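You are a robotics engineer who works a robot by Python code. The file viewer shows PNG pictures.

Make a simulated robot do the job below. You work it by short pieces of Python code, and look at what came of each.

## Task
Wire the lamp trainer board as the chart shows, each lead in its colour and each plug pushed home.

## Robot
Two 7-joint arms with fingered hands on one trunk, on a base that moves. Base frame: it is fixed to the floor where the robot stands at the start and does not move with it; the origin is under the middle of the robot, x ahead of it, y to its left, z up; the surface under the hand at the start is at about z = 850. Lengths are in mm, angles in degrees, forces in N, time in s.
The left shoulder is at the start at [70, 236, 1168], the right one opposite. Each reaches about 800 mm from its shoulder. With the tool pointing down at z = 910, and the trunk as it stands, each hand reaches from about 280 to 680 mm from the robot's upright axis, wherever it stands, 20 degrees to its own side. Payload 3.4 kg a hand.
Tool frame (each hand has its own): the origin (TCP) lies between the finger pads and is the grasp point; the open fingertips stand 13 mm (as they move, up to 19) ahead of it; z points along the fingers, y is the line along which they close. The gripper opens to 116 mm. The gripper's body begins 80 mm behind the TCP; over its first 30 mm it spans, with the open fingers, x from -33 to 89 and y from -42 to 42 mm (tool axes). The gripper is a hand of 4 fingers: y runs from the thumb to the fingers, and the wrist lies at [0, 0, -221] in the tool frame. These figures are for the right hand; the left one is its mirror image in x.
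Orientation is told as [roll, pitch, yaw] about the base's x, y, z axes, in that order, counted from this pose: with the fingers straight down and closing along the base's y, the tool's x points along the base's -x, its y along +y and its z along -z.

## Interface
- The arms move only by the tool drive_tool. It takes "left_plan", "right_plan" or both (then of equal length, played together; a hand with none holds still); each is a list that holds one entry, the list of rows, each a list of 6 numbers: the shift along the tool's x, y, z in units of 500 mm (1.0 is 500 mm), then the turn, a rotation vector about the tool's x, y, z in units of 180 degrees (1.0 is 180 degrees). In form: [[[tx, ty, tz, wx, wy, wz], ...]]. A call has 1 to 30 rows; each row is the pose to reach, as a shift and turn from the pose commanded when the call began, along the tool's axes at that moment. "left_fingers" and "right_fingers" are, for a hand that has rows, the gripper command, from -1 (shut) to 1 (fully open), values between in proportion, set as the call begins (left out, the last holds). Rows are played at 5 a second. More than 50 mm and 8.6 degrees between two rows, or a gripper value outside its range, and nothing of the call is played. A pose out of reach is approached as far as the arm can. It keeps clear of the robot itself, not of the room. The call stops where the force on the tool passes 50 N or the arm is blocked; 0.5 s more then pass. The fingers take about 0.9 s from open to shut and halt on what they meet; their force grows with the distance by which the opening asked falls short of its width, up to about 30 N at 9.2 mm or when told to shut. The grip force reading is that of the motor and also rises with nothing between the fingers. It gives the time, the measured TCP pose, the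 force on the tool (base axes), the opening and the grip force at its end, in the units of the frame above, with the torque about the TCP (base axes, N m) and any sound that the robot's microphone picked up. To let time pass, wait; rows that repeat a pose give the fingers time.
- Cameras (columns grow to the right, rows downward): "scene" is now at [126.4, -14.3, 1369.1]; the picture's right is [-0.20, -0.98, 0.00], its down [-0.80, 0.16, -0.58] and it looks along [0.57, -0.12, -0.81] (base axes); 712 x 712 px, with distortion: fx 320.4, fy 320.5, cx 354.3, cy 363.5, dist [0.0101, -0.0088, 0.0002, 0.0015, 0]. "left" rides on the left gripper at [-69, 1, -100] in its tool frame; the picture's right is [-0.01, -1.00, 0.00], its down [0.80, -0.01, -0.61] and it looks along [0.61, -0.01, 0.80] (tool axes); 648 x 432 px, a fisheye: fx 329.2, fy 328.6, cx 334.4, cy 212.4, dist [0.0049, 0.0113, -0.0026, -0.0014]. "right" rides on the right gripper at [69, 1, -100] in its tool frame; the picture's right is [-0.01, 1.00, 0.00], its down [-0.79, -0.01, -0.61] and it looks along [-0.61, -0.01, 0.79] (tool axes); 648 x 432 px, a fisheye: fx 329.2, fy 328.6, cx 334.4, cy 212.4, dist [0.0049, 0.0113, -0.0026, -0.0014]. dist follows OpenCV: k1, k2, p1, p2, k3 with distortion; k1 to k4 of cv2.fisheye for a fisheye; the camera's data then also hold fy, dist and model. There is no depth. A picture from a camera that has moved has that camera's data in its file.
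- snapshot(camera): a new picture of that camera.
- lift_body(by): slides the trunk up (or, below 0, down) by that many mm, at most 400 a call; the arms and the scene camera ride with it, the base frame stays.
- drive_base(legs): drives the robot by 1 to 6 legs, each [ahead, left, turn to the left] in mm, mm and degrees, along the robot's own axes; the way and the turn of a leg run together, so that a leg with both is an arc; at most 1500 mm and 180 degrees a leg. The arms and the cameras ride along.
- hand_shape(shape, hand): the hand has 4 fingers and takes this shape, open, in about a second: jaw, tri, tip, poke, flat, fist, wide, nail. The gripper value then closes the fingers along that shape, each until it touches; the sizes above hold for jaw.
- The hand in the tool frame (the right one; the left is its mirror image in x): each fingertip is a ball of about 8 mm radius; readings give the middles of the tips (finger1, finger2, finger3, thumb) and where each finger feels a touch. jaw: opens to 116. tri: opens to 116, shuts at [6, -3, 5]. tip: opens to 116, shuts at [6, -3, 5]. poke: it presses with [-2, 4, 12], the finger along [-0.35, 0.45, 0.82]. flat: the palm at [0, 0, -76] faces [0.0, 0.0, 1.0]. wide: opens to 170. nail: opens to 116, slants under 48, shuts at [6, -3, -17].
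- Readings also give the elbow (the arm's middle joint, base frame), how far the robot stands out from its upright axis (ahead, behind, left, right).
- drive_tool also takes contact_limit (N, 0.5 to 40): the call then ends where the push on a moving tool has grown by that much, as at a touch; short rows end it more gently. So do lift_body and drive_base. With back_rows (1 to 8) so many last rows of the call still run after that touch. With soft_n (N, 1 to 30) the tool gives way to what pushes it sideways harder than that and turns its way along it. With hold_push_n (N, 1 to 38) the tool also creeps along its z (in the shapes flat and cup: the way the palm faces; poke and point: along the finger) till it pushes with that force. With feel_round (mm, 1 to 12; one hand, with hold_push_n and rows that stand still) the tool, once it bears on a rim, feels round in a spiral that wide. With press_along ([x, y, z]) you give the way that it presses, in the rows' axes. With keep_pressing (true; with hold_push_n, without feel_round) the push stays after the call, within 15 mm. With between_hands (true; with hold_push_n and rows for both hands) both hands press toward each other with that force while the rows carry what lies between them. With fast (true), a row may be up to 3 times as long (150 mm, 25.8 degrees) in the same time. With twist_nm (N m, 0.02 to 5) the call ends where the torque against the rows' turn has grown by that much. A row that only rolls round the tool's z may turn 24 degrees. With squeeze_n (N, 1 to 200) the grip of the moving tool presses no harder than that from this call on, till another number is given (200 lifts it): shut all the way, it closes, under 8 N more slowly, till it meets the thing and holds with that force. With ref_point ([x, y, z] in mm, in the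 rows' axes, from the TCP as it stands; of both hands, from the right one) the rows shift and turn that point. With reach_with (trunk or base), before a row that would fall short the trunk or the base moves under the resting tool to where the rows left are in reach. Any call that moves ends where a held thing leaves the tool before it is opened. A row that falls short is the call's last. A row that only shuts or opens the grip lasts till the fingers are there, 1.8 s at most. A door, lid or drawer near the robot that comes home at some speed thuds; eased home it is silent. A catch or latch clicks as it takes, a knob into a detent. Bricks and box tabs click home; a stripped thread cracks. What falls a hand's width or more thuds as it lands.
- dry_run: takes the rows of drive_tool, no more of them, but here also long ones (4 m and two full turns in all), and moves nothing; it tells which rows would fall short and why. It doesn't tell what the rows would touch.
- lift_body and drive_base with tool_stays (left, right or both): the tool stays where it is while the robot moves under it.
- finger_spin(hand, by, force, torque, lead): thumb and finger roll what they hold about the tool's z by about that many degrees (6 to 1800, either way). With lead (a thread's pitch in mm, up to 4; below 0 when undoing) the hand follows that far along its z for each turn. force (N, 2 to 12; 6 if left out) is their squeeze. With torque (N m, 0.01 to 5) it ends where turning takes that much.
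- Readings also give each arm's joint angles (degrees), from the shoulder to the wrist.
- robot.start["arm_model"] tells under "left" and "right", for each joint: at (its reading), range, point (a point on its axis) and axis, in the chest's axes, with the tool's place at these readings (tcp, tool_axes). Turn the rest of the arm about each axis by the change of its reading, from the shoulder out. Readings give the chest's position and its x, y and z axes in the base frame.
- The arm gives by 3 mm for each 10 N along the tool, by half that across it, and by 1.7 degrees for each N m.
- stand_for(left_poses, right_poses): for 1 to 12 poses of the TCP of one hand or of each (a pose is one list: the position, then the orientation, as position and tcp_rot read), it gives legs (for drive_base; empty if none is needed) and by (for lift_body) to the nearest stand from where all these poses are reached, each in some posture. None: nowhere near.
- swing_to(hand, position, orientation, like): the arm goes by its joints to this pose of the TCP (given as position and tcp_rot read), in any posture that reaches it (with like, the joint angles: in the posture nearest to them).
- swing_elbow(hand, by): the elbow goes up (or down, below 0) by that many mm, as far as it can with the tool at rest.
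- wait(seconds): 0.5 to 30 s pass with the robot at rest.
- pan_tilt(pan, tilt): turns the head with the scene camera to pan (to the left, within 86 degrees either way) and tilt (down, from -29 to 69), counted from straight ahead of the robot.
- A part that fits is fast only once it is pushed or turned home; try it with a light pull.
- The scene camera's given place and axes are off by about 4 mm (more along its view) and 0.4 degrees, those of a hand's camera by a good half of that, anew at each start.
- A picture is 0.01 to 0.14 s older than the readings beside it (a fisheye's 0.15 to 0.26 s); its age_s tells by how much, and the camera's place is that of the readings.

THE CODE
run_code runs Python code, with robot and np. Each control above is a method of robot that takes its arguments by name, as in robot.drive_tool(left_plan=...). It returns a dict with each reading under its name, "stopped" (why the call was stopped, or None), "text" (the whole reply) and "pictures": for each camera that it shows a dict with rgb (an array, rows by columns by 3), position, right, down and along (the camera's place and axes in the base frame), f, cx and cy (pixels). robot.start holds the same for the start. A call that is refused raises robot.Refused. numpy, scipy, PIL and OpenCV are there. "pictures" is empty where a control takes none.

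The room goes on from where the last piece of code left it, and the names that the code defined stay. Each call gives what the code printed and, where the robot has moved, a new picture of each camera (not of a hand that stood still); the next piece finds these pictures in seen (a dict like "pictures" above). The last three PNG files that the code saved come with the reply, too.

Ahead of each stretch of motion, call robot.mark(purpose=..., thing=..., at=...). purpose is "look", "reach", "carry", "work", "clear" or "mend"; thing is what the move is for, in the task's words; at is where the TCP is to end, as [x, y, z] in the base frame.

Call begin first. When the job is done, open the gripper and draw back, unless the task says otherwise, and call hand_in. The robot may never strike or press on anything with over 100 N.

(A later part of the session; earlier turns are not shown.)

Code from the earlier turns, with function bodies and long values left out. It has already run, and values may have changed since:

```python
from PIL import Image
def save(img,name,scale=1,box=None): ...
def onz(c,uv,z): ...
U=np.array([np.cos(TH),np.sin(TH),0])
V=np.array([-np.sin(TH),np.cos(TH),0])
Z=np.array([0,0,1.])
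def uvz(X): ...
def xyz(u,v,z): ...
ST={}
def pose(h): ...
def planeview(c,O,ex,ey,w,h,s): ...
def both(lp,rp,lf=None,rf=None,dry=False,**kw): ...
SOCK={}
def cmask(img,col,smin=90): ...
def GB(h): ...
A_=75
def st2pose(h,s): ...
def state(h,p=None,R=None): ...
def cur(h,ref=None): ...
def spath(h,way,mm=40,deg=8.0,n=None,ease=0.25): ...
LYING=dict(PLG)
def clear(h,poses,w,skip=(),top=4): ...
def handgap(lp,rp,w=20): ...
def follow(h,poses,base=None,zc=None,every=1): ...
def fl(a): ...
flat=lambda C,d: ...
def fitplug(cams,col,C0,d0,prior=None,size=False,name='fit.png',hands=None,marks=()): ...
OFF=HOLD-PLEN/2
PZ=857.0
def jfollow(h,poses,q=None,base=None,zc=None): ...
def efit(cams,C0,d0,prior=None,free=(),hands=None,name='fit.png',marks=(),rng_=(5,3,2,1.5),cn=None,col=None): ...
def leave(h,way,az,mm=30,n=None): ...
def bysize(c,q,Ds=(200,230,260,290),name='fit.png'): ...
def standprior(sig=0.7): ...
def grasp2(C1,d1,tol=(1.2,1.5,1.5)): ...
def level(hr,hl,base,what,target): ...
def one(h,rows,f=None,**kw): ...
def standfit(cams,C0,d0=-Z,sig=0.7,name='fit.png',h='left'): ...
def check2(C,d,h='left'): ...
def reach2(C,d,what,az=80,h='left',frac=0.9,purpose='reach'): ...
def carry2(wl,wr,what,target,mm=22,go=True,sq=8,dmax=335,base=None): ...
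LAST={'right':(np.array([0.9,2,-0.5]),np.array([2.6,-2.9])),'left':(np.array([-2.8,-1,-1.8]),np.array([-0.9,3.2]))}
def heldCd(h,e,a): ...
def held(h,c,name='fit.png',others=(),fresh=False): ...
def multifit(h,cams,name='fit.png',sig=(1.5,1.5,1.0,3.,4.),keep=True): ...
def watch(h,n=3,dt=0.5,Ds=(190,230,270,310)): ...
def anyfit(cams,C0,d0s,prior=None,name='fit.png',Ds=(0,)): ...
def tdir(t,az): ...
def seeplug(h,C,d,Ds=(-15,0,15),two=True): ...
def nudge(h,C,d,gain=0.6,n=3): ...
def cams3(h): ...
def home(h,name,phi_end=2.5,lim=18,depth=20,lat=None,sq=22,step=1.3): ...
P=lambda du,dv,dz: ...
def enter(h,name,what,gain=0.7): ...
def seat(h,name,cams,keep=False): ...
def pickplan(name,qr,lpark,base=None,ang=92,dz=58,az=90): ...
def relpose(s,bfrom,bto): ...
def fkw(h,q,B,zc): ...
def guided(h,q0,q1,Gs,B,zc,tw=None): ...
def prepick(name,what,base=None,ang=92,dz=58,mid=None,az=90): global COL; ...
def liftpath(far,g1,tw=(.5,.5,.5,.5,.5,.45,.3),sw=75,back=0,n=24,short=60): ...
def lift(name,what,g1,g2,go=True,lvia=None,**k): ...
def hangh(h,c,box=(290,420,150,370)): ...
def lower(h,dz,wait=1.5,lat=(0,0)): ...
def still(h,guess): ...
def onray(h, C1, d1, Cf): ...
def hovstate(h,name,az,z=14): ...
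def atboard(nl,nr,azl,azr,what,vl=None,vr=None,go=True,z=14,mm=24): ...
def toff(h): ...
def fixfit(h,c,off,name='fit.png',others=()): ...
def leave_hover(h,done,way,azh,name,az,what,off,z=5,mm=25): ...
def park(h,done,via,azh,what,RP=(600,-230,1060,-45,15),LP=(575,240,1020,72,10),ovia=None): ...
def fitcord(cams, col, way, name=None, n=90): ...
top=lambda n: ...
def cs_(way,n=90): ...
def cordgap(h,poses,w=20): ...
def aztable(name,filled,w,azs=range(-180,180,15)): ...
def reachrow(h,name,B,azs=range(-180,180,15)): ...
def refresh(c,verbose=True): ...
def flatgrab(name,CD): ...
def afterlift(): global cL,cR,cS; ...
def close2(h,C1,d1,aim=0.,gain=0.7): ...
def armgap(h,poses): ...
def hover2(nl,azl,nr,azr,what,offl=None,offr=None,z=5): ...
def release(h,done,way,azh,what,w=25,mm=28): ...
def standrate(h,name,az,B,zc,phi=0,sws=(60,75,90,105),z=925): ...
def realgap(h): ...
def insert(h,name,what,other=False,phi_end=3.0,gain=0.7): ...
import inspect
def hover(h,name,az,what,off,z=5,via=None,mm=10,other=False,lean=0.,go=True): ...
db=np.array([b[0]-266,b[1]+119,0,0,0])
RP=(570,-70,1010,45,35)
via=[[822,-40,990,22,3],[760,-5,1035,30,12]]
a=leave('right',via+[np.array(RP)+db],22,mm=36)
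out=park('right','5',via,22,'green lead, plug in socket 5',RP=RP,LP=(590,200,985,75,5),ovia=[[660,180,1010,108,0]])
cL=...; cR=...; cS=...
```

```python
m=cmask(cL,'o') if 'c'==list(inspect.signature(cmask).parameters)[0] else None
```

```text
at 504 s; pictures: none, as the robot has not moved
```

```python
def cordpts(c,col,z=851.7,ur=(380,520),vr=(300,620)):
    m=cmask(c['rgb'],col);ys,xs=np.nonzero(m);P_=np.array([uvz(onz(c,(x,y),z)) for x,y in zip(xs,ys)])
    P_=P_[(P_[:,0]>ur[0])&(P_[:,0]<ur[1])&(P_[:,1]>vr[0])&(P_[:,1]<vr[1])]
    return [(v,round(float(np.median(P_[abs(P_[:,1]-v)<5,0])),1)) for v in range(vr[0],vr[1],20) if (abs(P_[:,1]-v)<5).sum()>2]
for c in (cL,cR,cS):
    print(cordpts(c,'o'));print(cordpts(c,'b',vr=(300,480)))
for c in (cL,cR):
    C,d=fitplug([c],'b',xyz(444,497,PZ),V,prior=flat,name=None);C,d=efit([c],C,d,prior=flat,name=None);print(uvz(C),uvz(d))
im=np.vstack([planeview(c,xyz(520,640,852),-V,-U,380,140,3) for c in (cL,cS)]);Image.fromarray(im).save('a.png')
```

```text
[(300, 480.8), (400, 462.4), (420, 462.1), (440, 462.4), (460, 463.7), (480, 465.8), (500, 468.0), (520, 469.7), (540, 471.3), (560, 470.9)]
[(400, 449.4), (420, 445.7), (440, 442.1), (460, 438.8)]
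[(300, 480.9), (320, 480.4), (340, 477.2), (360, 471.8), (380, 466.1), (400, 461.6), (420, 461.6), (440, 461.9), (460, 462.8), (480, 464.9), (500, 466.9), (520, 469.1), (540, 471.2), (560, 471.4), (580, 471.3)]
[(300, 441.3), (320, 446.4), (340, 449.6), (360, 451.5), (380, 452.9), (400, 449.0), (420, 445.8), (440, 442.5), (460, 440.2)]
[(300, 480.7), (320, 480.6), (340, 477.8), (360, 472.7), (380, 466.9), (400, 462.3), (420, 462.0), (440, 462.4), (460, 463.6), (480, 465.6), (500, 467.4), (520, 470.0), (540, 473.3), (560, 474.4), (580, 475.2), (600, 474.8)]
[(340, 449.5), (360, 452.0), (380, 453.3), (400, 449.7), (420, 446.8), (440, 444.9), (460, 443.6)]
[444.6 496.1 857. ] [-0.  1.  0.]
[440.8 497.9 857. ] [-0.2  1.  -0. ]
at 504 s; pictures: a.png
```

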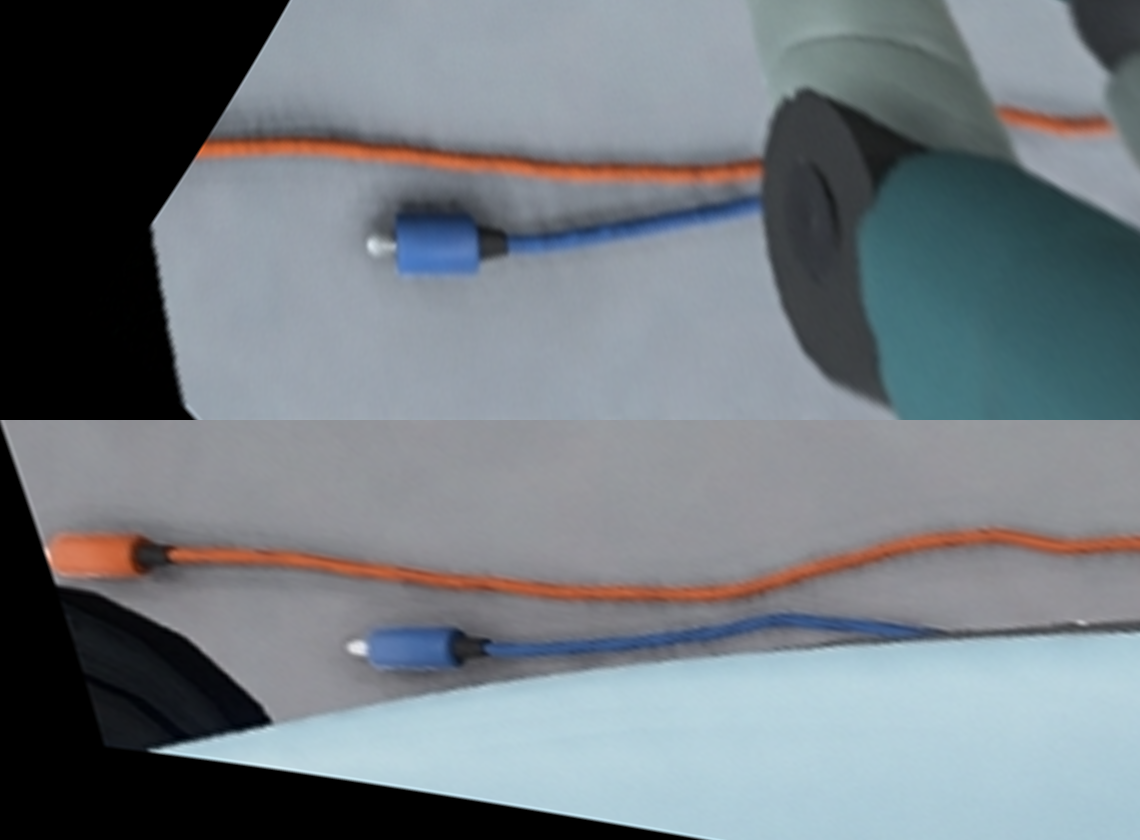

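```python
print(A_,OFF,PZ,GB('right'))
LYING['oB_L']=np.array([475.3,600.5,858.4]);LYING['oB_R']=np.array([470.3,167,858.9])
for az in (87,90,93,96):
  for ph in (90,88):
    g=LYING['oB_L'];print(az,ph,clear('right',[st2pose('right',[g[0],g[1]-OFF,857.5,az,ph])],19.5,skip=('oB_L',),top=3))
pickplan('oB_L',ST['right_joint angles'],cur('left',72))
```

```text
75 7.0 857.0 [-19.    0.    4.5]
87 90 [(0.0, 'table', 'Btip', 0), (3.4, 'bB_L', 'palm', 0), (32.5, 'p_L', 'wrist', 0)]
87 88 [(0.0, 'table', 'Btip', 0), (6.7, 'bB_L', 'palm', 0), (39.5, 'p_L', 'wrist', 0)]
90 90 [(0.0, 'table', 'Btip', 0), (3.7, 'bB_L', 'Bprox', 0), (37.7, 'p_L', 'wrist', 0)]
90 88 [(0.0, 'table', 'Btip', 0), (6.5, 'bB_L', 'Bprox', 0), (44.4, 'p_L', 'wrist', 0)]
93 90 [(0.0, 'table', 'Btip', 0), (4.1, 'bB_L', 'Bprox', 0), (44.1, 'p_L', 'wrist', 0)]
93 88 [(0.0, 'table', 'Btip', 0), (6.8, 'bB_L', 'Bprox', 0), (50.3, 'p_L', 'wrist', 0)]
96 90 [(0.0, 'table', 'Btip', 0), (5.0, 'bB_L', 'Bprox', 0), (51.4, 'p_L', 'wrist', 0)]
96 88 [(0.0, 'table', 'Btip', 0), (7.3, 'bB_L', 'Bprox', 0), (57.2, 'p_L', 'wrist', 0)]
oB_L (np.float64(240.3), 325) q [  65.   -1. -127.   94.  -64.  -26. -139.] 20 [ 551.  115. 1160.] [(48.5, 'oB_L', 'Btip', 20), (54.2, 'bB_L', 'Bprox', 20), (57.5, 'table', 'Btip', 20), (78.5, 'p_L', 'wrist', 20)] (77, 'Btip', 'Atip', 20) [(119.7, 'table', 'Atip', 0), (133.8, 'oB_L', 'Btip', 0)] at plug [(4.1, 'bB_L', 'Bprox', 0), (38.1, 'p_L', 'wrist', 0), (148.6, 'oB_R', 'wrist', 0), (198.0, 'standplate', 'Bfin', 0)]
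at 504 s; pictures: none, as the robot has not moved
```

```python
what='orange lead for 7 and LEFT TURN'
CD=prepick('oB_L',what)
```

```text
base [242.4 324.7 -15.8]
q [  65.   -1. -127.   95.  -63.  -27. -140.] 20 [(48.5, 'oB_L', 'Btip', 20), (54.2, 'bB_L', 'Bprox', 20), (57.5, 'table', 'Btip', 20), (78.5, 'p_L', 'wrist', 20)] (75, 'Btip', 'Atip', 20)
stopped None clock 508.4 base [242.6 325.2 -15.8] chest z 1290.1
right [475.5 571.2 914.   90.2  90. ] F [0.7 0.9 0. ] w 24.2 g 0.1 q [65.2, 0.0, -127.4, 95.5, -64.4, -26.4, -139.6] el [ 553.  114. 1162.] tips [[18.8, 20.2, 5.1], [-19.1, 19.8, 5.2], [-18.3, -20.2, 4.6], [18.7, -19.6, 5.3]]
  > stops so far: 1
plug [475.2 597.8 857.1] az 89.7 ([43], 20.5)
at 508 s; pictures: scene, right, left, fit.png
```

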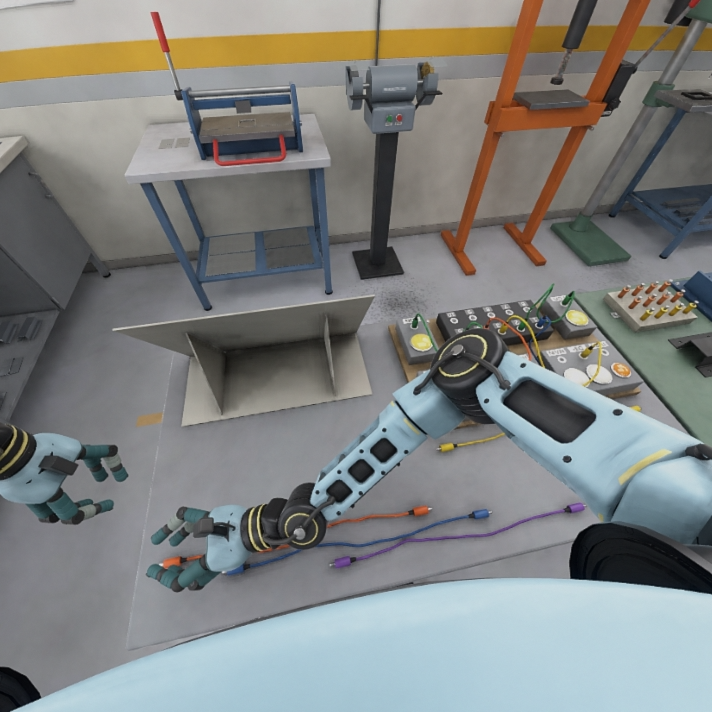

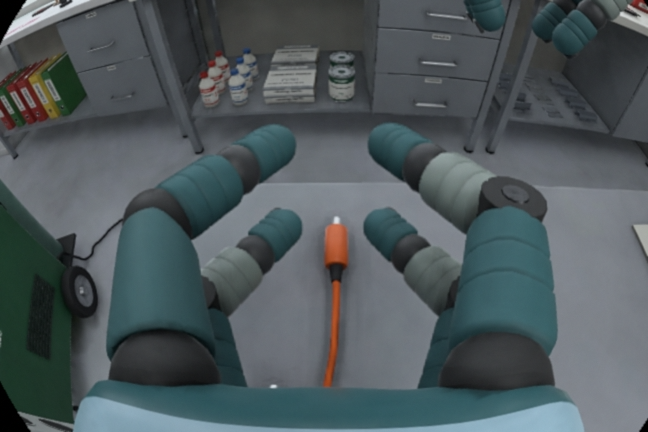

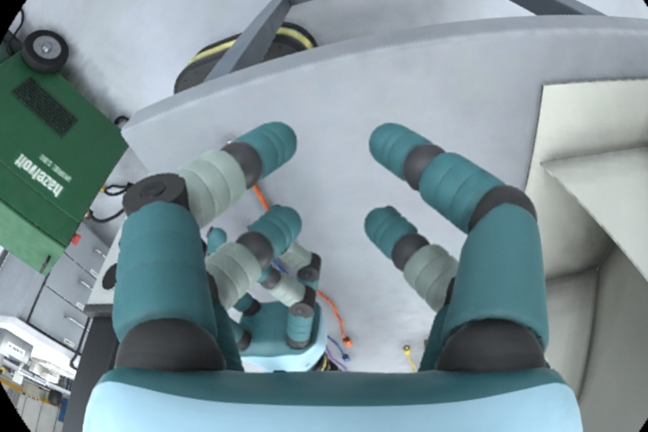

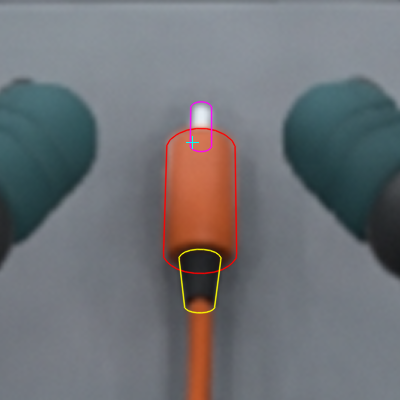

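```python
C,d,ok=flatgrab('oB_L',CD);print(ok,toff('right'))
```

```text
[(7.0, 'table', 'Btip', 4), (9.7, 'bB_L', 'Bprox', 4), (41.6, 'p_L', 'wrist', 4)]
plug [474.5 596.  857. ] az 89.9 ([42], 11.0)
at [476.5 589.4 866.5  89.6  89.9] want [474.5 589.8 857. ]
stopped stopped in row 11 (right hand): the force on the tool changed by as much as was asked; the commanded pose now lies on the row's line, as far along as the tool got clock 512.7 base [242.6 325.2 -15.8] chest z 1290.3
right [476.2 591.3 858.   89.6  89.9] F [-0.4 -0.5  1.2] w 19.7 g 0.0 q [52.6, -3.5, -125.1, 78.8, -83.4, -22.7, -127.1] el [ 519.  135. 1112.] tips [[18.4, 17.9, 5.4], [-19.3, 17.5, 4.8], [-18.2, -18.2, 5.6], [19.0, -18.2, 4.4]]
  > right_touch: [-, [-26.2, 17.9, 7.4], [-25.6, -18.1, 5.6], -]
  > stops so far: 1
  > stopped in row 11 (right hand): the force on the tool changed by as much as was asked; the commanded pose now lies on the row's line, as far along as the tool got
plug [474.9 599.6 857.3] az 89.6 ([35], 22.7)
in hand [-0.1 -0.2  1.4] [ 2.  -0.1]
stopped None clock 514.3 base [242.6 325.2 -15.8] chest z 1290.3
right [475.4 590.1 857.2  89.6  90. ] F [ 0.1 -0.2  1.6] w 4.3 g 7.2 q [52.5, -3.4, -125.2, 78.9, -83.5, -22.9, -127.1] el [ 519.  135. 1112.] tips [[19.0, 5.4, 4.1], [-18.7, 13.2, 5.3], [-18.3, -12.4, 4.3], [19.4, -7.1, 3.6]]
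  > left_mean force: [0.16, 0.1, -0.16]
  > right_mean force: [0.34, -0.09, 1.92]
  > right_touch: [-, [-19.8, 8.4, 6.4], [-19.2, -7.8, 4.9], -]
  > stops so far: 1
right held: off -0.8 [0.4 0.3 1.2] [ 2.6 -0. ] ([26], 6.8)
True -0.5
at 514 s; pictures: scene, right, fit.png, a.png
```

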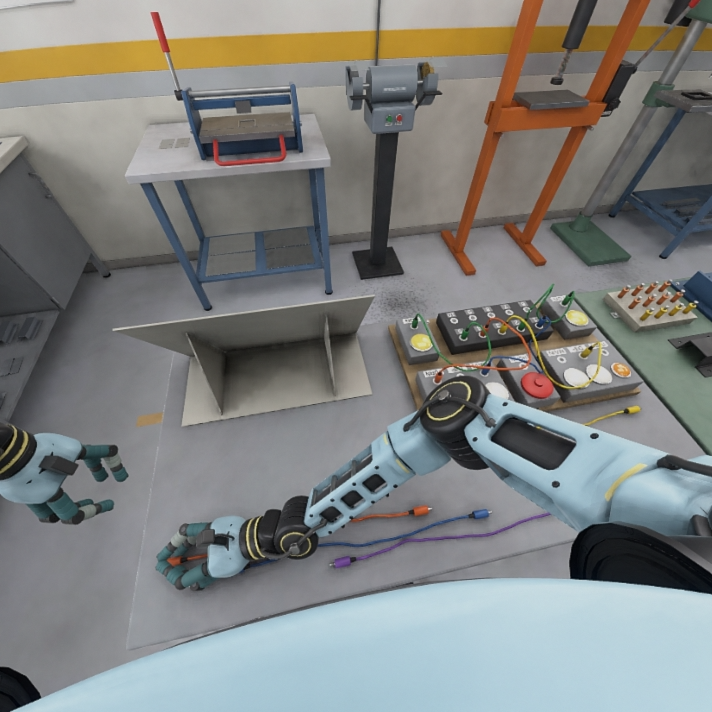

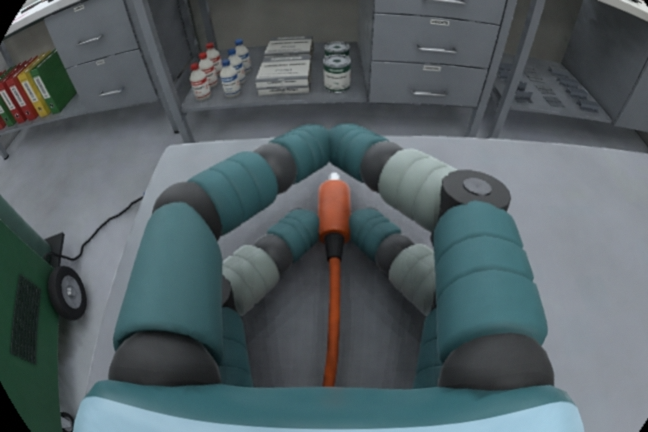

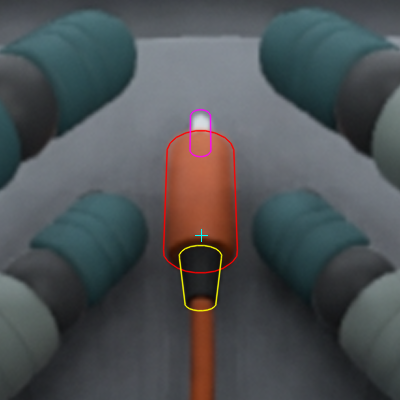

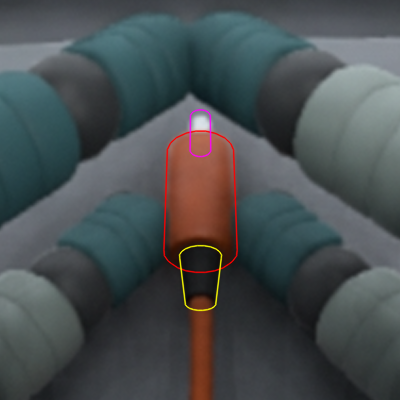

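```python
g1=[530,160,1246,-60,0];g2=[493,250,935,85,0]
lift('oB_L',what,g1,g2,back=10,lvia=[560,450,965,78,3],go=False)
```

```text
[(78.3, 'table', 'Btip', 0), (82.7, 'bB_L', 'Bprox', 0)] [(67.7, 'table', 'Atip', 27), (75.7, 'p_L', 'Atip', 27)] (62, 'Btip', 'Atip', 3) end q [  83.   14. -113.  122. -114.   58.  109.] elbow [ 580.  603. 1248.] maxerr 0.0 min margin 11 low elbow 1248
[[59.0, -2.0, -124.0, 90.0, -65.0, -24.0, -142.0], [68.0, 16.0, -107.0, 110.0, -62.0, 1.0, -119.0], [76.0, 37.0, -92.0, 125.0, -60.0, 25.0, -96.0], [83.0, 55.0, -77.0, 133.0, -58.0, 52.0, -56.0], [88.0, 69.0, -64.0, 135.0, -56.0, 82.0, -2.0]]
[([475, 581, 938, 91, 90], 421), ([488, 531, 1049, 95, 89], 411), ([502, 438, 1130, 89, 81], 384), ([510, 358, 1167, 62, 63], 364), ([516, 304, 1189, 26, 31], 360), ([520, 254, 1203, -4, 5], 358), ([523, 208, 1210, -27, -3], 357), ([526, 163, 1222, -48, -3], 367), ([530, 160, 1246, -60, 0], 391)]
every row is in reach
every row is in reach
NOT MOVED
at 514 s; pictures: scene
```

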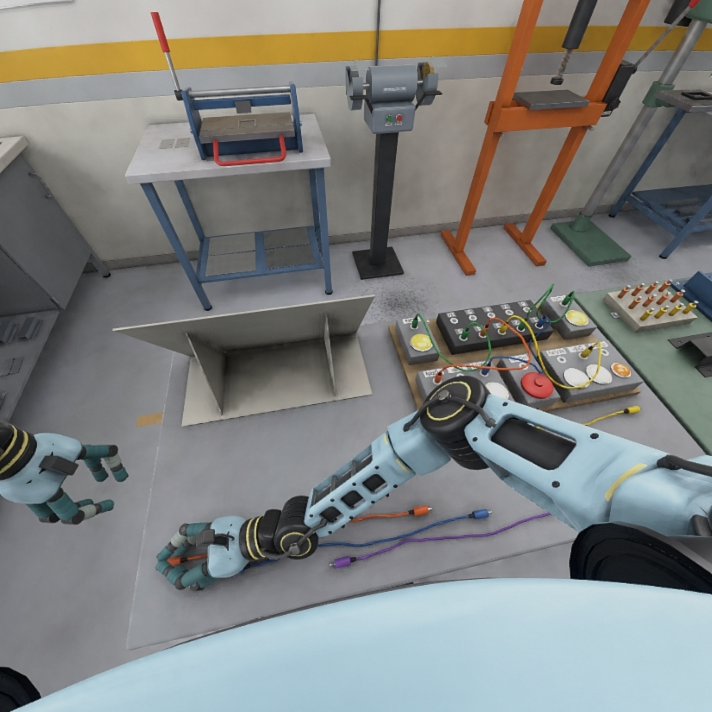

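```python
if lift('oB_L',what,g1,g2,back=10,lvia=[560,450,965,78,3]):
    LAST['right']=(LAST['right'][0],np.array([9.,0]));o=afterlift();print(o,toff('right'))
```

```text
[(78.3, 'table', 'Btip', 0), (82.7, 'bB_L', 'Bprox', 0)] [(67.7, 'table', 'Atip', 27), (75.7, 'p_L', 'Atip', 27)] (62, 'Btip', 'Atip', 3) end q [  83.   14. -113.  122. -114.   58.  109.] elbow [ 580.  603. 1248.] maxerr 0.0 min margin 11 low elbow 1248
[[59.0, -2.0, -124.0, 90.0, -65.0, -24.0, -142.0], [68.0, 16.0, -107.0, 110.0, -62.0, 1.0, -119.0], [76.0, 37.0, -92.0, 125.0, -60.0, 25.0, -96.0], [83.0, 55.0, -77.0, 133.0, -58.0, 52.0, -56.0], [88.0, 69.0, -64.0, 135.0, -56.0, 82.0, -2.0]]
[([475, 581, 938, 91, 90], 421), ([488, 531, 1049, 95, 89], 411), ([502, 438, 1130, 89, 81], 384), ([510, 358, 1167, 62, 63], 364), ([516, 304, 1189, 26, 31], 360), ([520, 254, 1203, -4, 5], 358), ([523, 208, 1210, -27, -3], 357), ([526, 163, 1222, -48, -3], 367), ([530, 160, 1246, -60, 0], 391)]
every row is in reach
every row is in reach
stopped None clock 521.3 base [242.6 325.2 -15.8] chest z 1292.7
left [491.2 247.6 937.   85.1   0.2] F [ 1.4  0.9 -1. ] w 25.5 g 0.1 q [81.6, 13.5, -112.3, 121.2, -115.3, 60.0, 109.1] el [ 581.  602. 1243.] tips [[-18.8, 20.6, 4.7], [18.5, 19.8, 3.5], [19.2, -20.8, 4.2], [-19.2, -20.8, 5.3]]
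right [ 529.7  160.4 1245.9  -59.8    0.2] F [-0.6 -0.5 -0.8] w 3.3 g 7.9 q [148.7, 67.0, -116.9, 129.2, -43.4, 90.8, 30.4] el [ 393. -153. 1399.] tips [[19.0, 5.4, 4.1], [-18.7, 13.0, 4.4], [-18.3, -12.4, 4.3], [19.6, -6.7, 4.2]]
  > right_touch: [-, [-19.1, 8.5, 4.7], [-17.3, -6.0, 4.3], -]
  > stops so far: 1
right held: off 1.2 [1.2 0.4 0.3] [ 8.  -1.9] ([33], 15.1)
[476.9 167.2 893.2] [  2.   15.6 -98.8] ([39], 10.0)
tip [477.3 170.7 871. ]
[480.7 155.4 890.2] [  2.   12.9 -99.1] ([43], 10.0)
tip [481.1 158.3 867.8]
[(array([504.5,  29.3, 893.2]), array([ 0.1,  0.1, -1. ])), (array([504.9,  16.9, 890.2]), array([ 0.1,  0.1, -1. ]))] 0.7999999999999972
at 522 s; pictures: scene, right, left, b.png, fit.png
```

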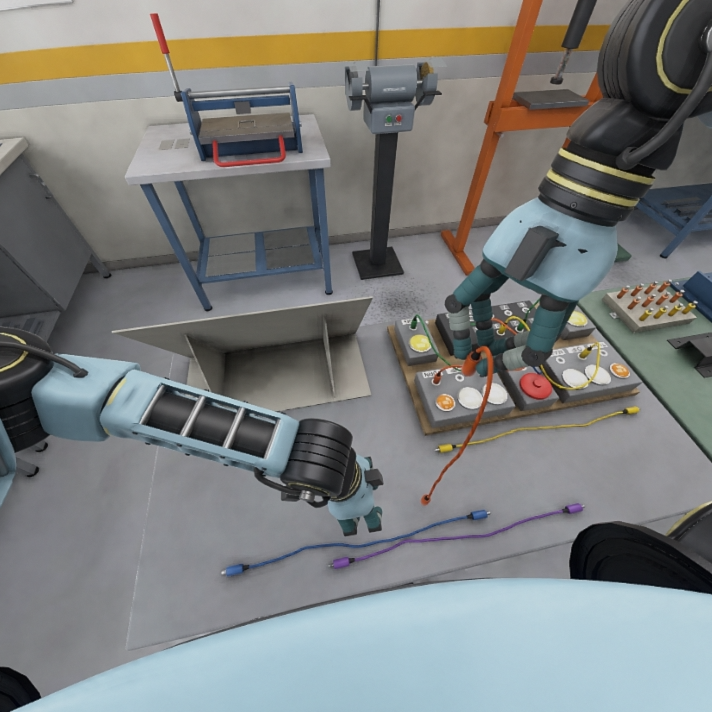

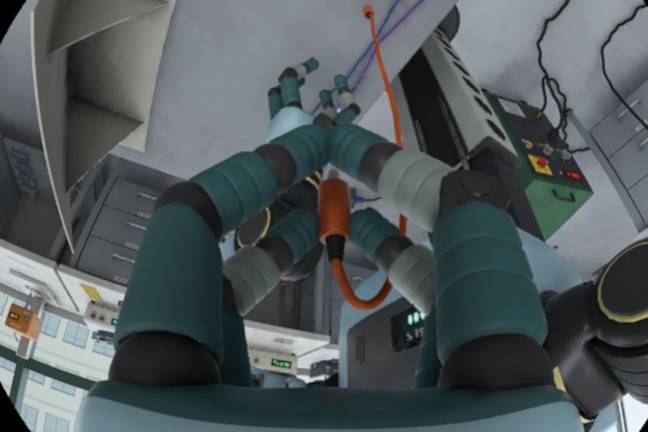

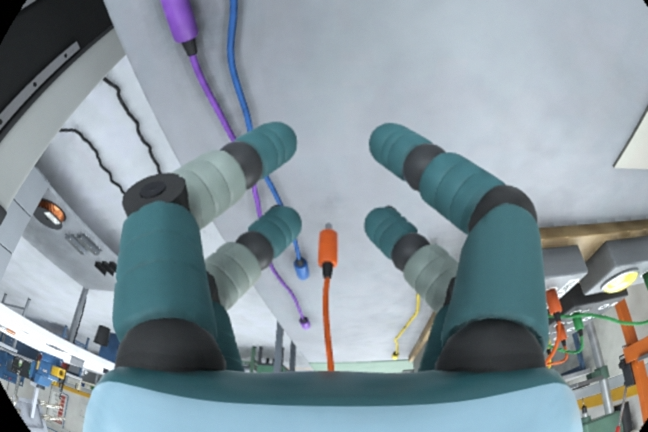

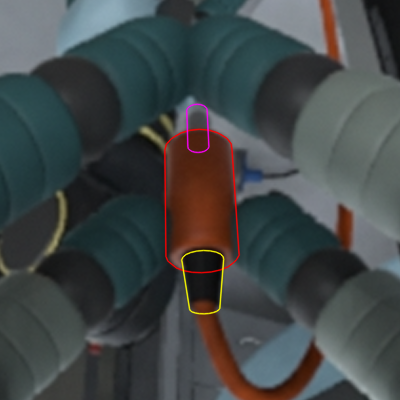

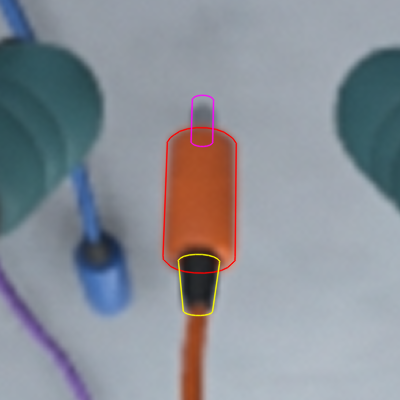

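```python
robot.mark(purpose='carry',thing=what,at=fl(pose('right')[0]-Z*21))
lower('right',21)
cL,cS,q,mv=still('left',xyz(480,160,872));print(mv)
C,d=bysize(cL,q,name=None);Cf,df=standfit([cL,cS],C,d)
```

```text
[ 530.3  160.7 1226.3  -59.8    0.1] [None, array([-18.6,   7.9,   3.9]), array([-17.8,  -6. ,   3.7]), None]
525.6 [[331.4, 221.9], [331.4, 222.2]]
0.29999999999998295
[483.8 159.6 871.2] [  1.3   8.7 -99.6] ([41], 10.9)
plug [483.8 159.8 871.4] lean [0.6 5. ] tip z 849.0 ([41, 27], 25.6)
at 526 s; pictures: scene, right, fit.png
```

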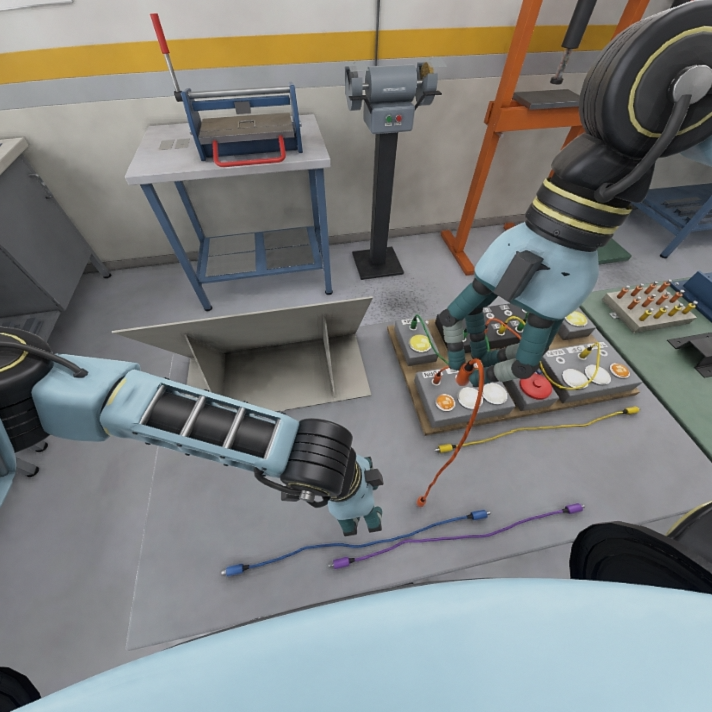

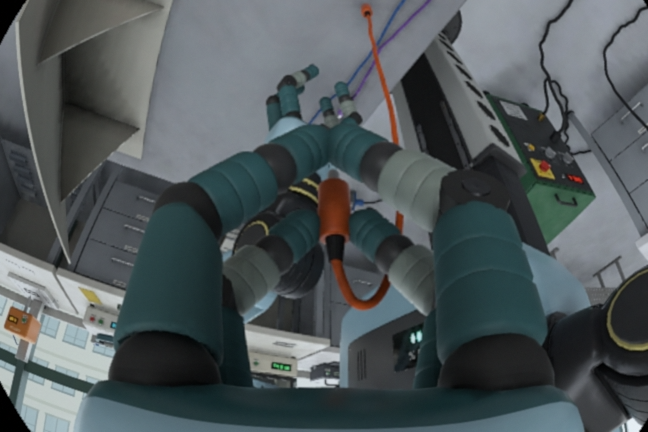

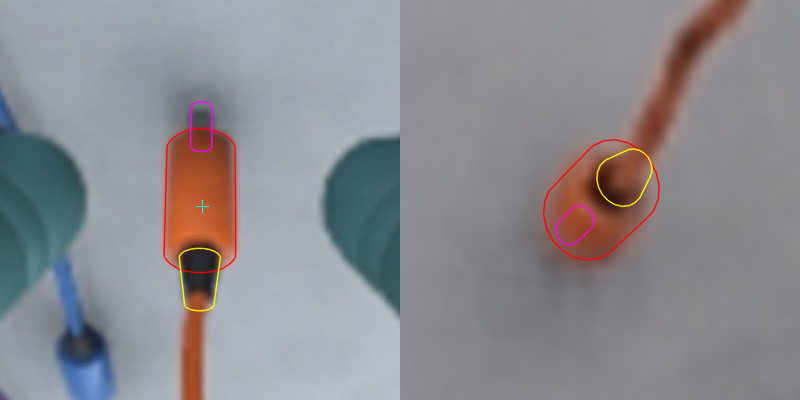

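```python
C1,d1=reach2(Cf,df,what,az=85,frac=0.8)
```

```text
7 [(13.8, 'table', 'Atip', 5), (66.7, 'p_L', 'Atip', 1), (77.3, 'bB_R', 'Btip', 5)]
stopped None clock 527.2 base [242.6 325.2 -15.8] chest z 1289.9
left [485.  161.4 876.5  85.1   4. ] F [ 0.9 -0.1 -0.4] w 25.5 g 0.1 q [73.0, -8.1, -113.7, 96.0, -113.4, 61.0, 107.1] el [ 564.  501. 1202.] tips [[-18.8, 20.6, 4.7], [18.5, 19.8, 3.5], [19.2, -20.8, 4.2], [-19.2, -20.8, 5.3]]
  > right_touch: [-, [-19.1, 7.9, 3.5], [-18.3, -5.5, 4.8], -]
  > stops so far: 1
plug [483.1 157.9 872.4] lean [0.5 2.2] tip z 849.9 ([43], 10.8)
in hand [-3.2  0.9 -2.7] [-1.8 -0.3] | by table height [-3.4  0.9 -2.6] | by size [-3.2  0.9 -2.8] | by first view [-1.7  0.3 -1.5]
at 527 s; pictures: scene, left, fit.png
```

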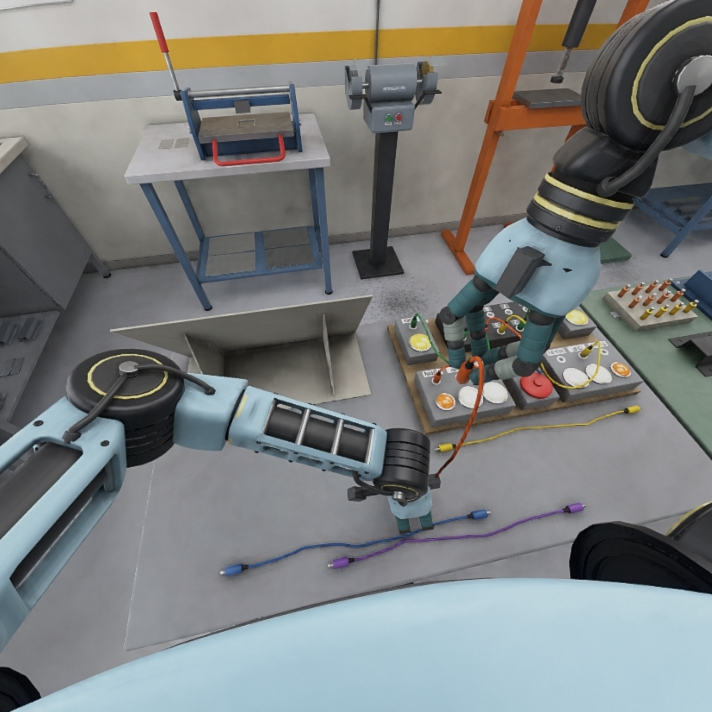

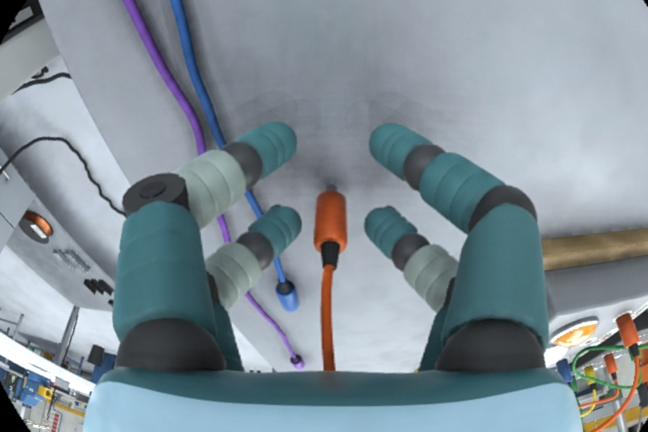

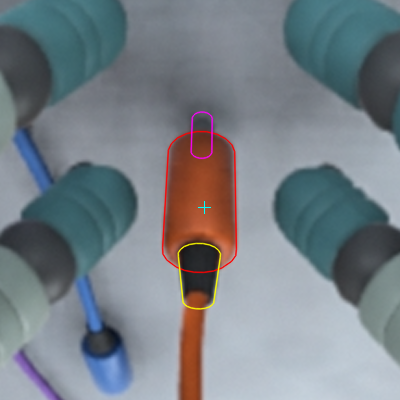

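```python
nudge('left',C1,d1,gain=0.68,n=4);C1,d1=check2(C1,d1)
```

```text
shift [-1.1 -3.1  2.8]
moved [-0.2 -1.8  3.3]
plug [484.6 161.5 872.4] lean [0.4 1.3] tip z 850.0 ([43], 9.9)
in hand [1.5 0.1 0.3] [-2.7 -0.3] | by table height [1.3 0.1 0.4] | by size [1.5 0.1 0.2] | by first view [-2.3  1.2  0. ]
at 528 s; pictures: scene, fit.png
```

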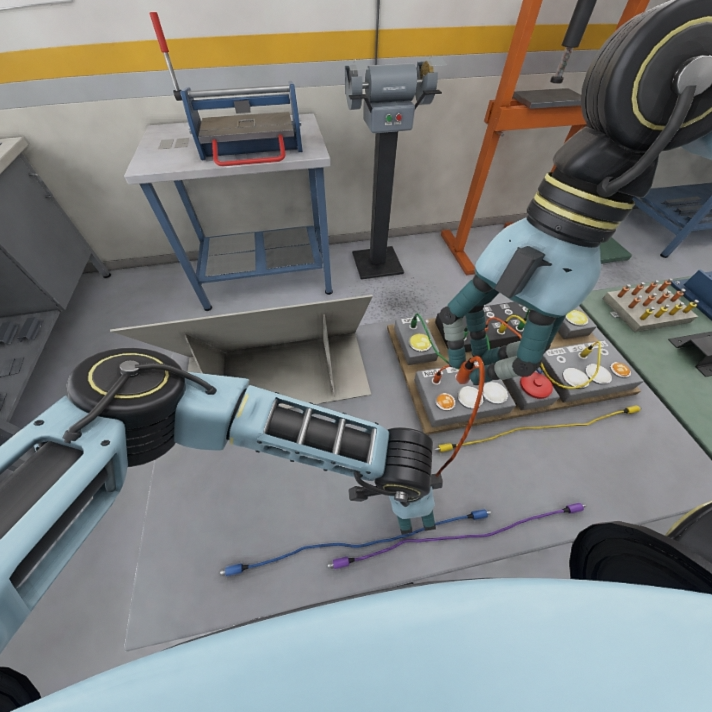

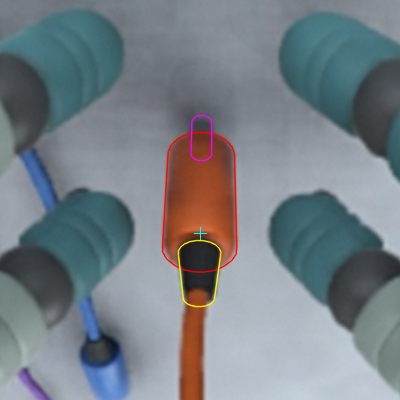

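```python
for k in range(3):
    C1,d1=check2(C1,d1);print(ST['clock'],state('left'),state('right'))
```

```text
plug [484.6 161.5 872.5] lean [0.4 1.3] tip z 850.0 ([43], 11.1)
in hand [1.5 0.1 0.3] [-2.7 -0.3] | by table height [1.3 0.1 0.4] | by size [1.6 0.1 0.2] | by first view [1.5 0.1 0.3]
528.1 [484.5 159.8 879.6  85.    4. ] [ 530.3  160.5 1226.3  -59.7    0.1]
plug [484.6 161.5 872.5] lean [0.4 1.3] tip z 850.0 ([43], 10.2)
in hand [1.5 0.1 0.3] [-2.7 -0.3] | by table height [1.3 0.1 0.4] | by size [1.5 0.1 0.2] | by first view [1.5 0.1 0.3]
528.1 [484.5 159.8 879.6  85.    4. ] [ 530.3  160.5 1226.3  -59.7    0.1]
plug [484.6 161.4 872.4] lean [0.5 1.2] tip z 849.9 ([43], 9.8)
in hand [1.4 0.1 0.3] [-2.7 -0.3] | by table height [1.3 0.1 0.4] | by size [1.4 0.1 0.3] | by first view [1.5 0.1 0.3]
528.1 [484.5 159.8 879.6  85.    4. ] [ 530.3  160.5 1226.3  -59.7    0.1]
at 528 s; pictures: fit.png
```

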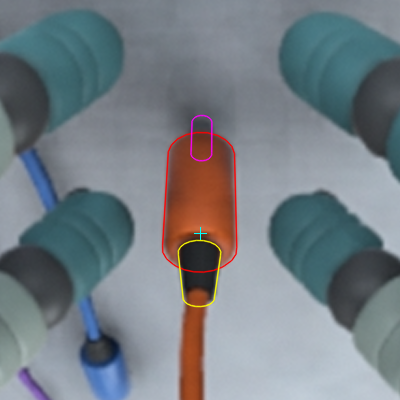

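```python
cL=close2('left',C1,d1,aim=0.,gain=0.9);print(toff('left'),toff('right'))
```

```text
stopped None clock 529.5 base [242.6 325.2 -15.8] chest z 1289.9
left [485.6 159.6 879.1  85.1   3.9] F [-0.5 -0.5  0.1] w 2.1 g 5.9 q [73.2, -8.1, -113.5, 96.3, -113.4, 61.2, 107.4] el [ 566.  499. 1202.] tips [[-19.1, 7.3, 3.7], [17.7, 12.7, 5.0], [18.9, -12.8, 4.1], [-19.3, -5.9, 3.7]]
  > left_mean force: [0.07, 0.21, 0.12]
  > left_touch: [-, [19.5, 6.1, 4.3], [18.6, -7.1, 5.6], -]
  > right_mean force: [0.19, 0.26, -0.45]
  > right_touch: [-, [-19.3, 7.8, 4.3], [-18.5, -6.0, 3.4], -]
  > stops so far: 1
left held: off -0.1 [-0.5 -0.2  0.2] [-1.1 -4.3] ([30], 7.4)
-0.05000000000000071 0.10000000000000142
at 530 s; pictures: scene, left, a.png
```

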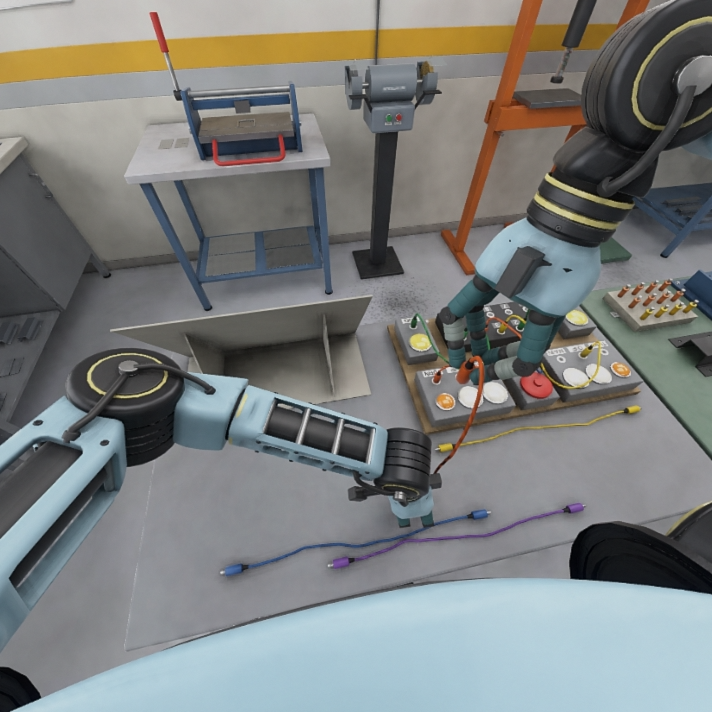

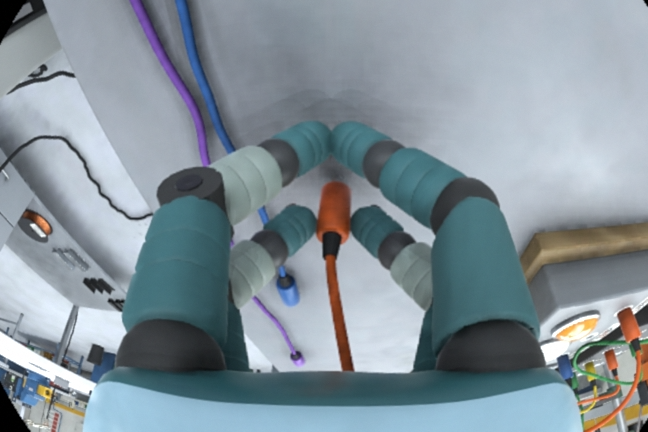

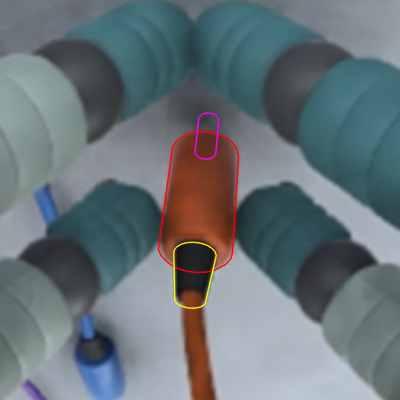

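```python
zc=1292
for B in [(300,-90,0),(320,-90,0),(335,-85,0)]:
    print(B)
    for az in (45,60,75,90,120): print('  L7',az,standrate('left','7',az,B,zc,phi=0))
    for az in (-30,-45,-60,-90): print('  RLT',az,standrate('right','LTURN',az,B,zc,phi=-8,sws=(60,90)))
for azl in (60,75):
  for azr in (-30,-45,-60):
    l=st2pose('left',[*SOCK['7'][:2],925,azl,2]);r=st2pose('right',[*SOCK['LTURN'][:2],925,azr,-5]);print(azl,azr,handgap([l],[r]),cordgap('left',[l]),cordgap('right',[r]))
```

```text
(300, -90, 0)
  L7 45 far
  L7 60 far
  L7 75 far
  L7 90 far
  L7 120 [(60, 14, 40, 151), (75, 15, 40, 149), (90, 14, 40, 154), (105, 13, 40, 162)]
  RLT -30 [(60, 10, 84, 551), (90, 29, 84, 551)]
  RLT -45 [(60, 14, 88, 572), (90, 34, 88, 572)]
  RLT -60 [(60, 19, 93, 589), (90, 39, 93, 589)]
  RLT -90 [(60, 29, 105, 605), (90, 39, 105, 605)]
(320, -90, 0)
  L7 45 far
  L7 60 far
  L7 75 far
  L7 90 [(60, 10, 31, 151), (75, 11, 31, 150), (90, 11, 31, 153), (105, 10, 31, 160)]
  L7 120 [(60, 18, 51, 122), (75, 19, 51, 120), (90, 19, 51, 128), (105, 17, 51, 143)]
  RLT -30 [(60, 10, 90, 551), (90, 30, 90, 551)]
  RLT -45 [(60, 14, 93, 572), (90, 35, 93, 572)]
  RLT -60 [(60, 18, 98, 589), (90, 40, 98, 589)]
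  RLT -90 [(60, 29, 109, 605), (90, 35, 109, 605)]
(335, -85, 0)
  L7 45 far
  L7 60 far
  L7 75 far
  L7 90 [(60, 14, 40, 124), (75, 15, 40, 124), (90, 15, 40, 130), (105, 14, 40, 141)]
  L7 120 [(60, 20, 57, 104), (75, 21, 57, 103), (90, 21, 57, 113), (105, 19, 57, 132)]
  RLT -30 [(60, 10, 94, 551), (90, 30, 94, 551)]
  RLT -45 [(60, 14, 97, 572), (90, 35, 97, 572)]
  RLT -60 [(60, 18, 101, 589), (90, 40, 101, 589)]
  RLT -90 [(60, 28, 112, 605), (90, 32, 112, 605)]
60 -30 (156, 'Btip', 'Afin', 0) {'y3': (24, 'Bfin'), 'b1': (64, 'Btip'), 'g2': (26, 'Bfin'), 'o4': (47, 'Afin')} {'y3': (29, 'Bfin'), 'b1': (89, 'Afin'), 'g2': (59, 'Afin'), 'o4': (172, 'Bfin')}
60 -45 (165, 'Bfin', 'Bfin', 0) {'y3': (24, 'Bfin'), 'b1': (64, 'Btip'), 'g2': (26, 'Bfin'), 'o4': (47, 'Afin')} {'y3': (35, 'Bfin'), 'b1': (97, 'Bfin'), 'g2': (65, 'Afin'), 'o4': (183, 'Bfin')}
60 -60 (172, 'Bfin', 'Bfin', 0) {'y3': (24, 'Bfin'), 'b1': (64, 'Btip'), 'g2': (26, 'Bfin'), 'o4': (47, 'Afin')} {'y3': (40, 'Btip'), 'b1': (105, 'Bfin'), 'g2': (77, 'Afin'), 'o4': (195, 'Bfin')}
75 -30 (149, 'Bfin', 'Bfin', 0) {'y3': (19, 'Afin'), 'b1': (58, 'Bfin'), 'g2': (14, 'Bfin'), 'o4': (41, 'Afin')} {'y3': (29, 'Bfin'), 'b1': (89, 'Afin'), 'g2': (59, 'Afin'), 'o4': (172, 'Bfin')}
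75 -45 (155, 'Bfin', 'Bfin', 0) {'y3': (19, 'Afin'), 'b1': (58, 'Bfin'), 'g2': (14, 'Bfin'), 'o4': (41, 'Afin')} {'y3': (35, 'Bfin'), 'b1': (97, 'Bfin'), 'g2': (65, 'Afin'), 'o4': (183, 'Bfin')}
75 -60 (163, 'Bfin', 'Bfin', 0) {'y3': (19, 'Afin'), 'b1': (58, 'Bfin'), 'g2': (14, 'Bfin'), 'o4': (41, 'Afin')} {'y3': (40, 'Btip'), 'b1': (105, 'Bfin'), 'g2': (77, 'Afin'), 'o4': (195, 'Bfin')}
at 530 s; pictures: none, as the robot has not moved
```

```python
print({k:v for k,v in ST.items() if 'stand' in k or 'ahead' in k or 'robot' in k})
for B in [(315,-85,-10),(315,-85,-15),(300,-85,-20),(315,-85,-20)]:
  for zc in (1292,1220):
    print(B,zc)
    for az in (60,75): print('  L7',az,standrate('left','7',az,B,zc,phi=2,sws=(60,90)),standrate('left','7',az,B,zc,phi=2,sws=(75,),z=1000))
    for az in (-45,): print('  RLT',az,standrate('right','LTURN',az,B,zc,phi=-8,sws=(60,90)))
```

```text
{'robot x, y, heading': [322.8, 245.7, -15.8], 'stands out': [392.0, 263.0, 294.0, 551.0]}
(315, -85, -10) 1292
  L7 60 [(60, 18, 28, 151), (90, 19, 28, 155)] [(75, 26, 43, 137)]
  L7 75 [(60, 25, 44, 114), (90, 27, 44, 123)] [(75, 31, 54, 115)]
  RLT -45 [(60, 15, 80, 572), (90, 33, 80, 572)]
(315, -85, -10) 1220
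  L7 60 [(60, 24, 42, 104), (90, 26, 42, 106)] [(75, 25, 46, 106)]
  L7 75 [(60, 28, 53, 81), (90, 32, 53, 84)] [(75, 27, 57, 84)]
  RLT -45 [(60, 8, 86, 572), (90, 27, 86, 572)]
(315, -85, -15) 1292
  L7 60 [(60, 31, 46, 106), (90, 33, 46, 118)] [(75, 31, 56, 109)]
  L7 75 [(60, 35, 56, 85), (90, 38, 56, 101)] [(75, 34, 64, 94)]
  RLT -45 [(60, 15, 72, 572), (90, 32, 72, 572)]
(315, -85, -15) 1220
  L7 60 [(60, 25, 55, 75), (90, 38, 55, 79)] [(75, 24, 58, 79)]
  L7 75 [(60, 27, 64, 59), (90, 42, 64, 63)] [(75, 27, 67, 62)]
  RLT -45 [(60, 8, 80, 572), (90, 26, 80, 572)]
(300, -85, -20) 1292
  L7 60 [(60, 32, 51, 99), (90, 42, 51, 113)] [(75, 31, 60, 105)]
  L7 75 [(60, 34, 60, 80), (90, 46, 60, 98)] [(75, 34, 68, 90)]
  RLT -45 [(60, 16, 57, 572), (90, 30, 57, 572)]
(300, -85, -20) 1220
  L7 60 [(60, 24, 59, 71), (90, 38, 59, 75)] [(75, 24, 62, 75)]
  L7 75 [(60, 26, 68, 57), (90, 42, 68, 61)] [(75, 27, 70, 59)]
  RLT -45 [(60, 9, 66, 572), (90, 24, 66, 572)]
(315, -85, -20) 1292
  L7 60 [(60, 32, 58, 80), (90, 45, 58, 99)] [(75, 31, 66, 91)]
  L7 75 [(60, 34, 66, 64), (90, 49, 66, 87)] [(75, 34, 73, 79)]
  RLT -45 [(60, 16, 64, 572), (90, 31, 64, 572)]
(315, -85, -20) 1220
  L7 60 [(60, 24, 65, 55), (90, 39, 65, 61)] [(75, 24, 68, 60)]
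  L7 75 [(60, 26, 73, 42), (90, 42, 73, 49)] [(75, 27, 75, 46)]
  RLT -45 [(60, 8, 72, 572), (90, 25, 72, 572)]
at 530 s; pictures: none, as the robot has not moved
```

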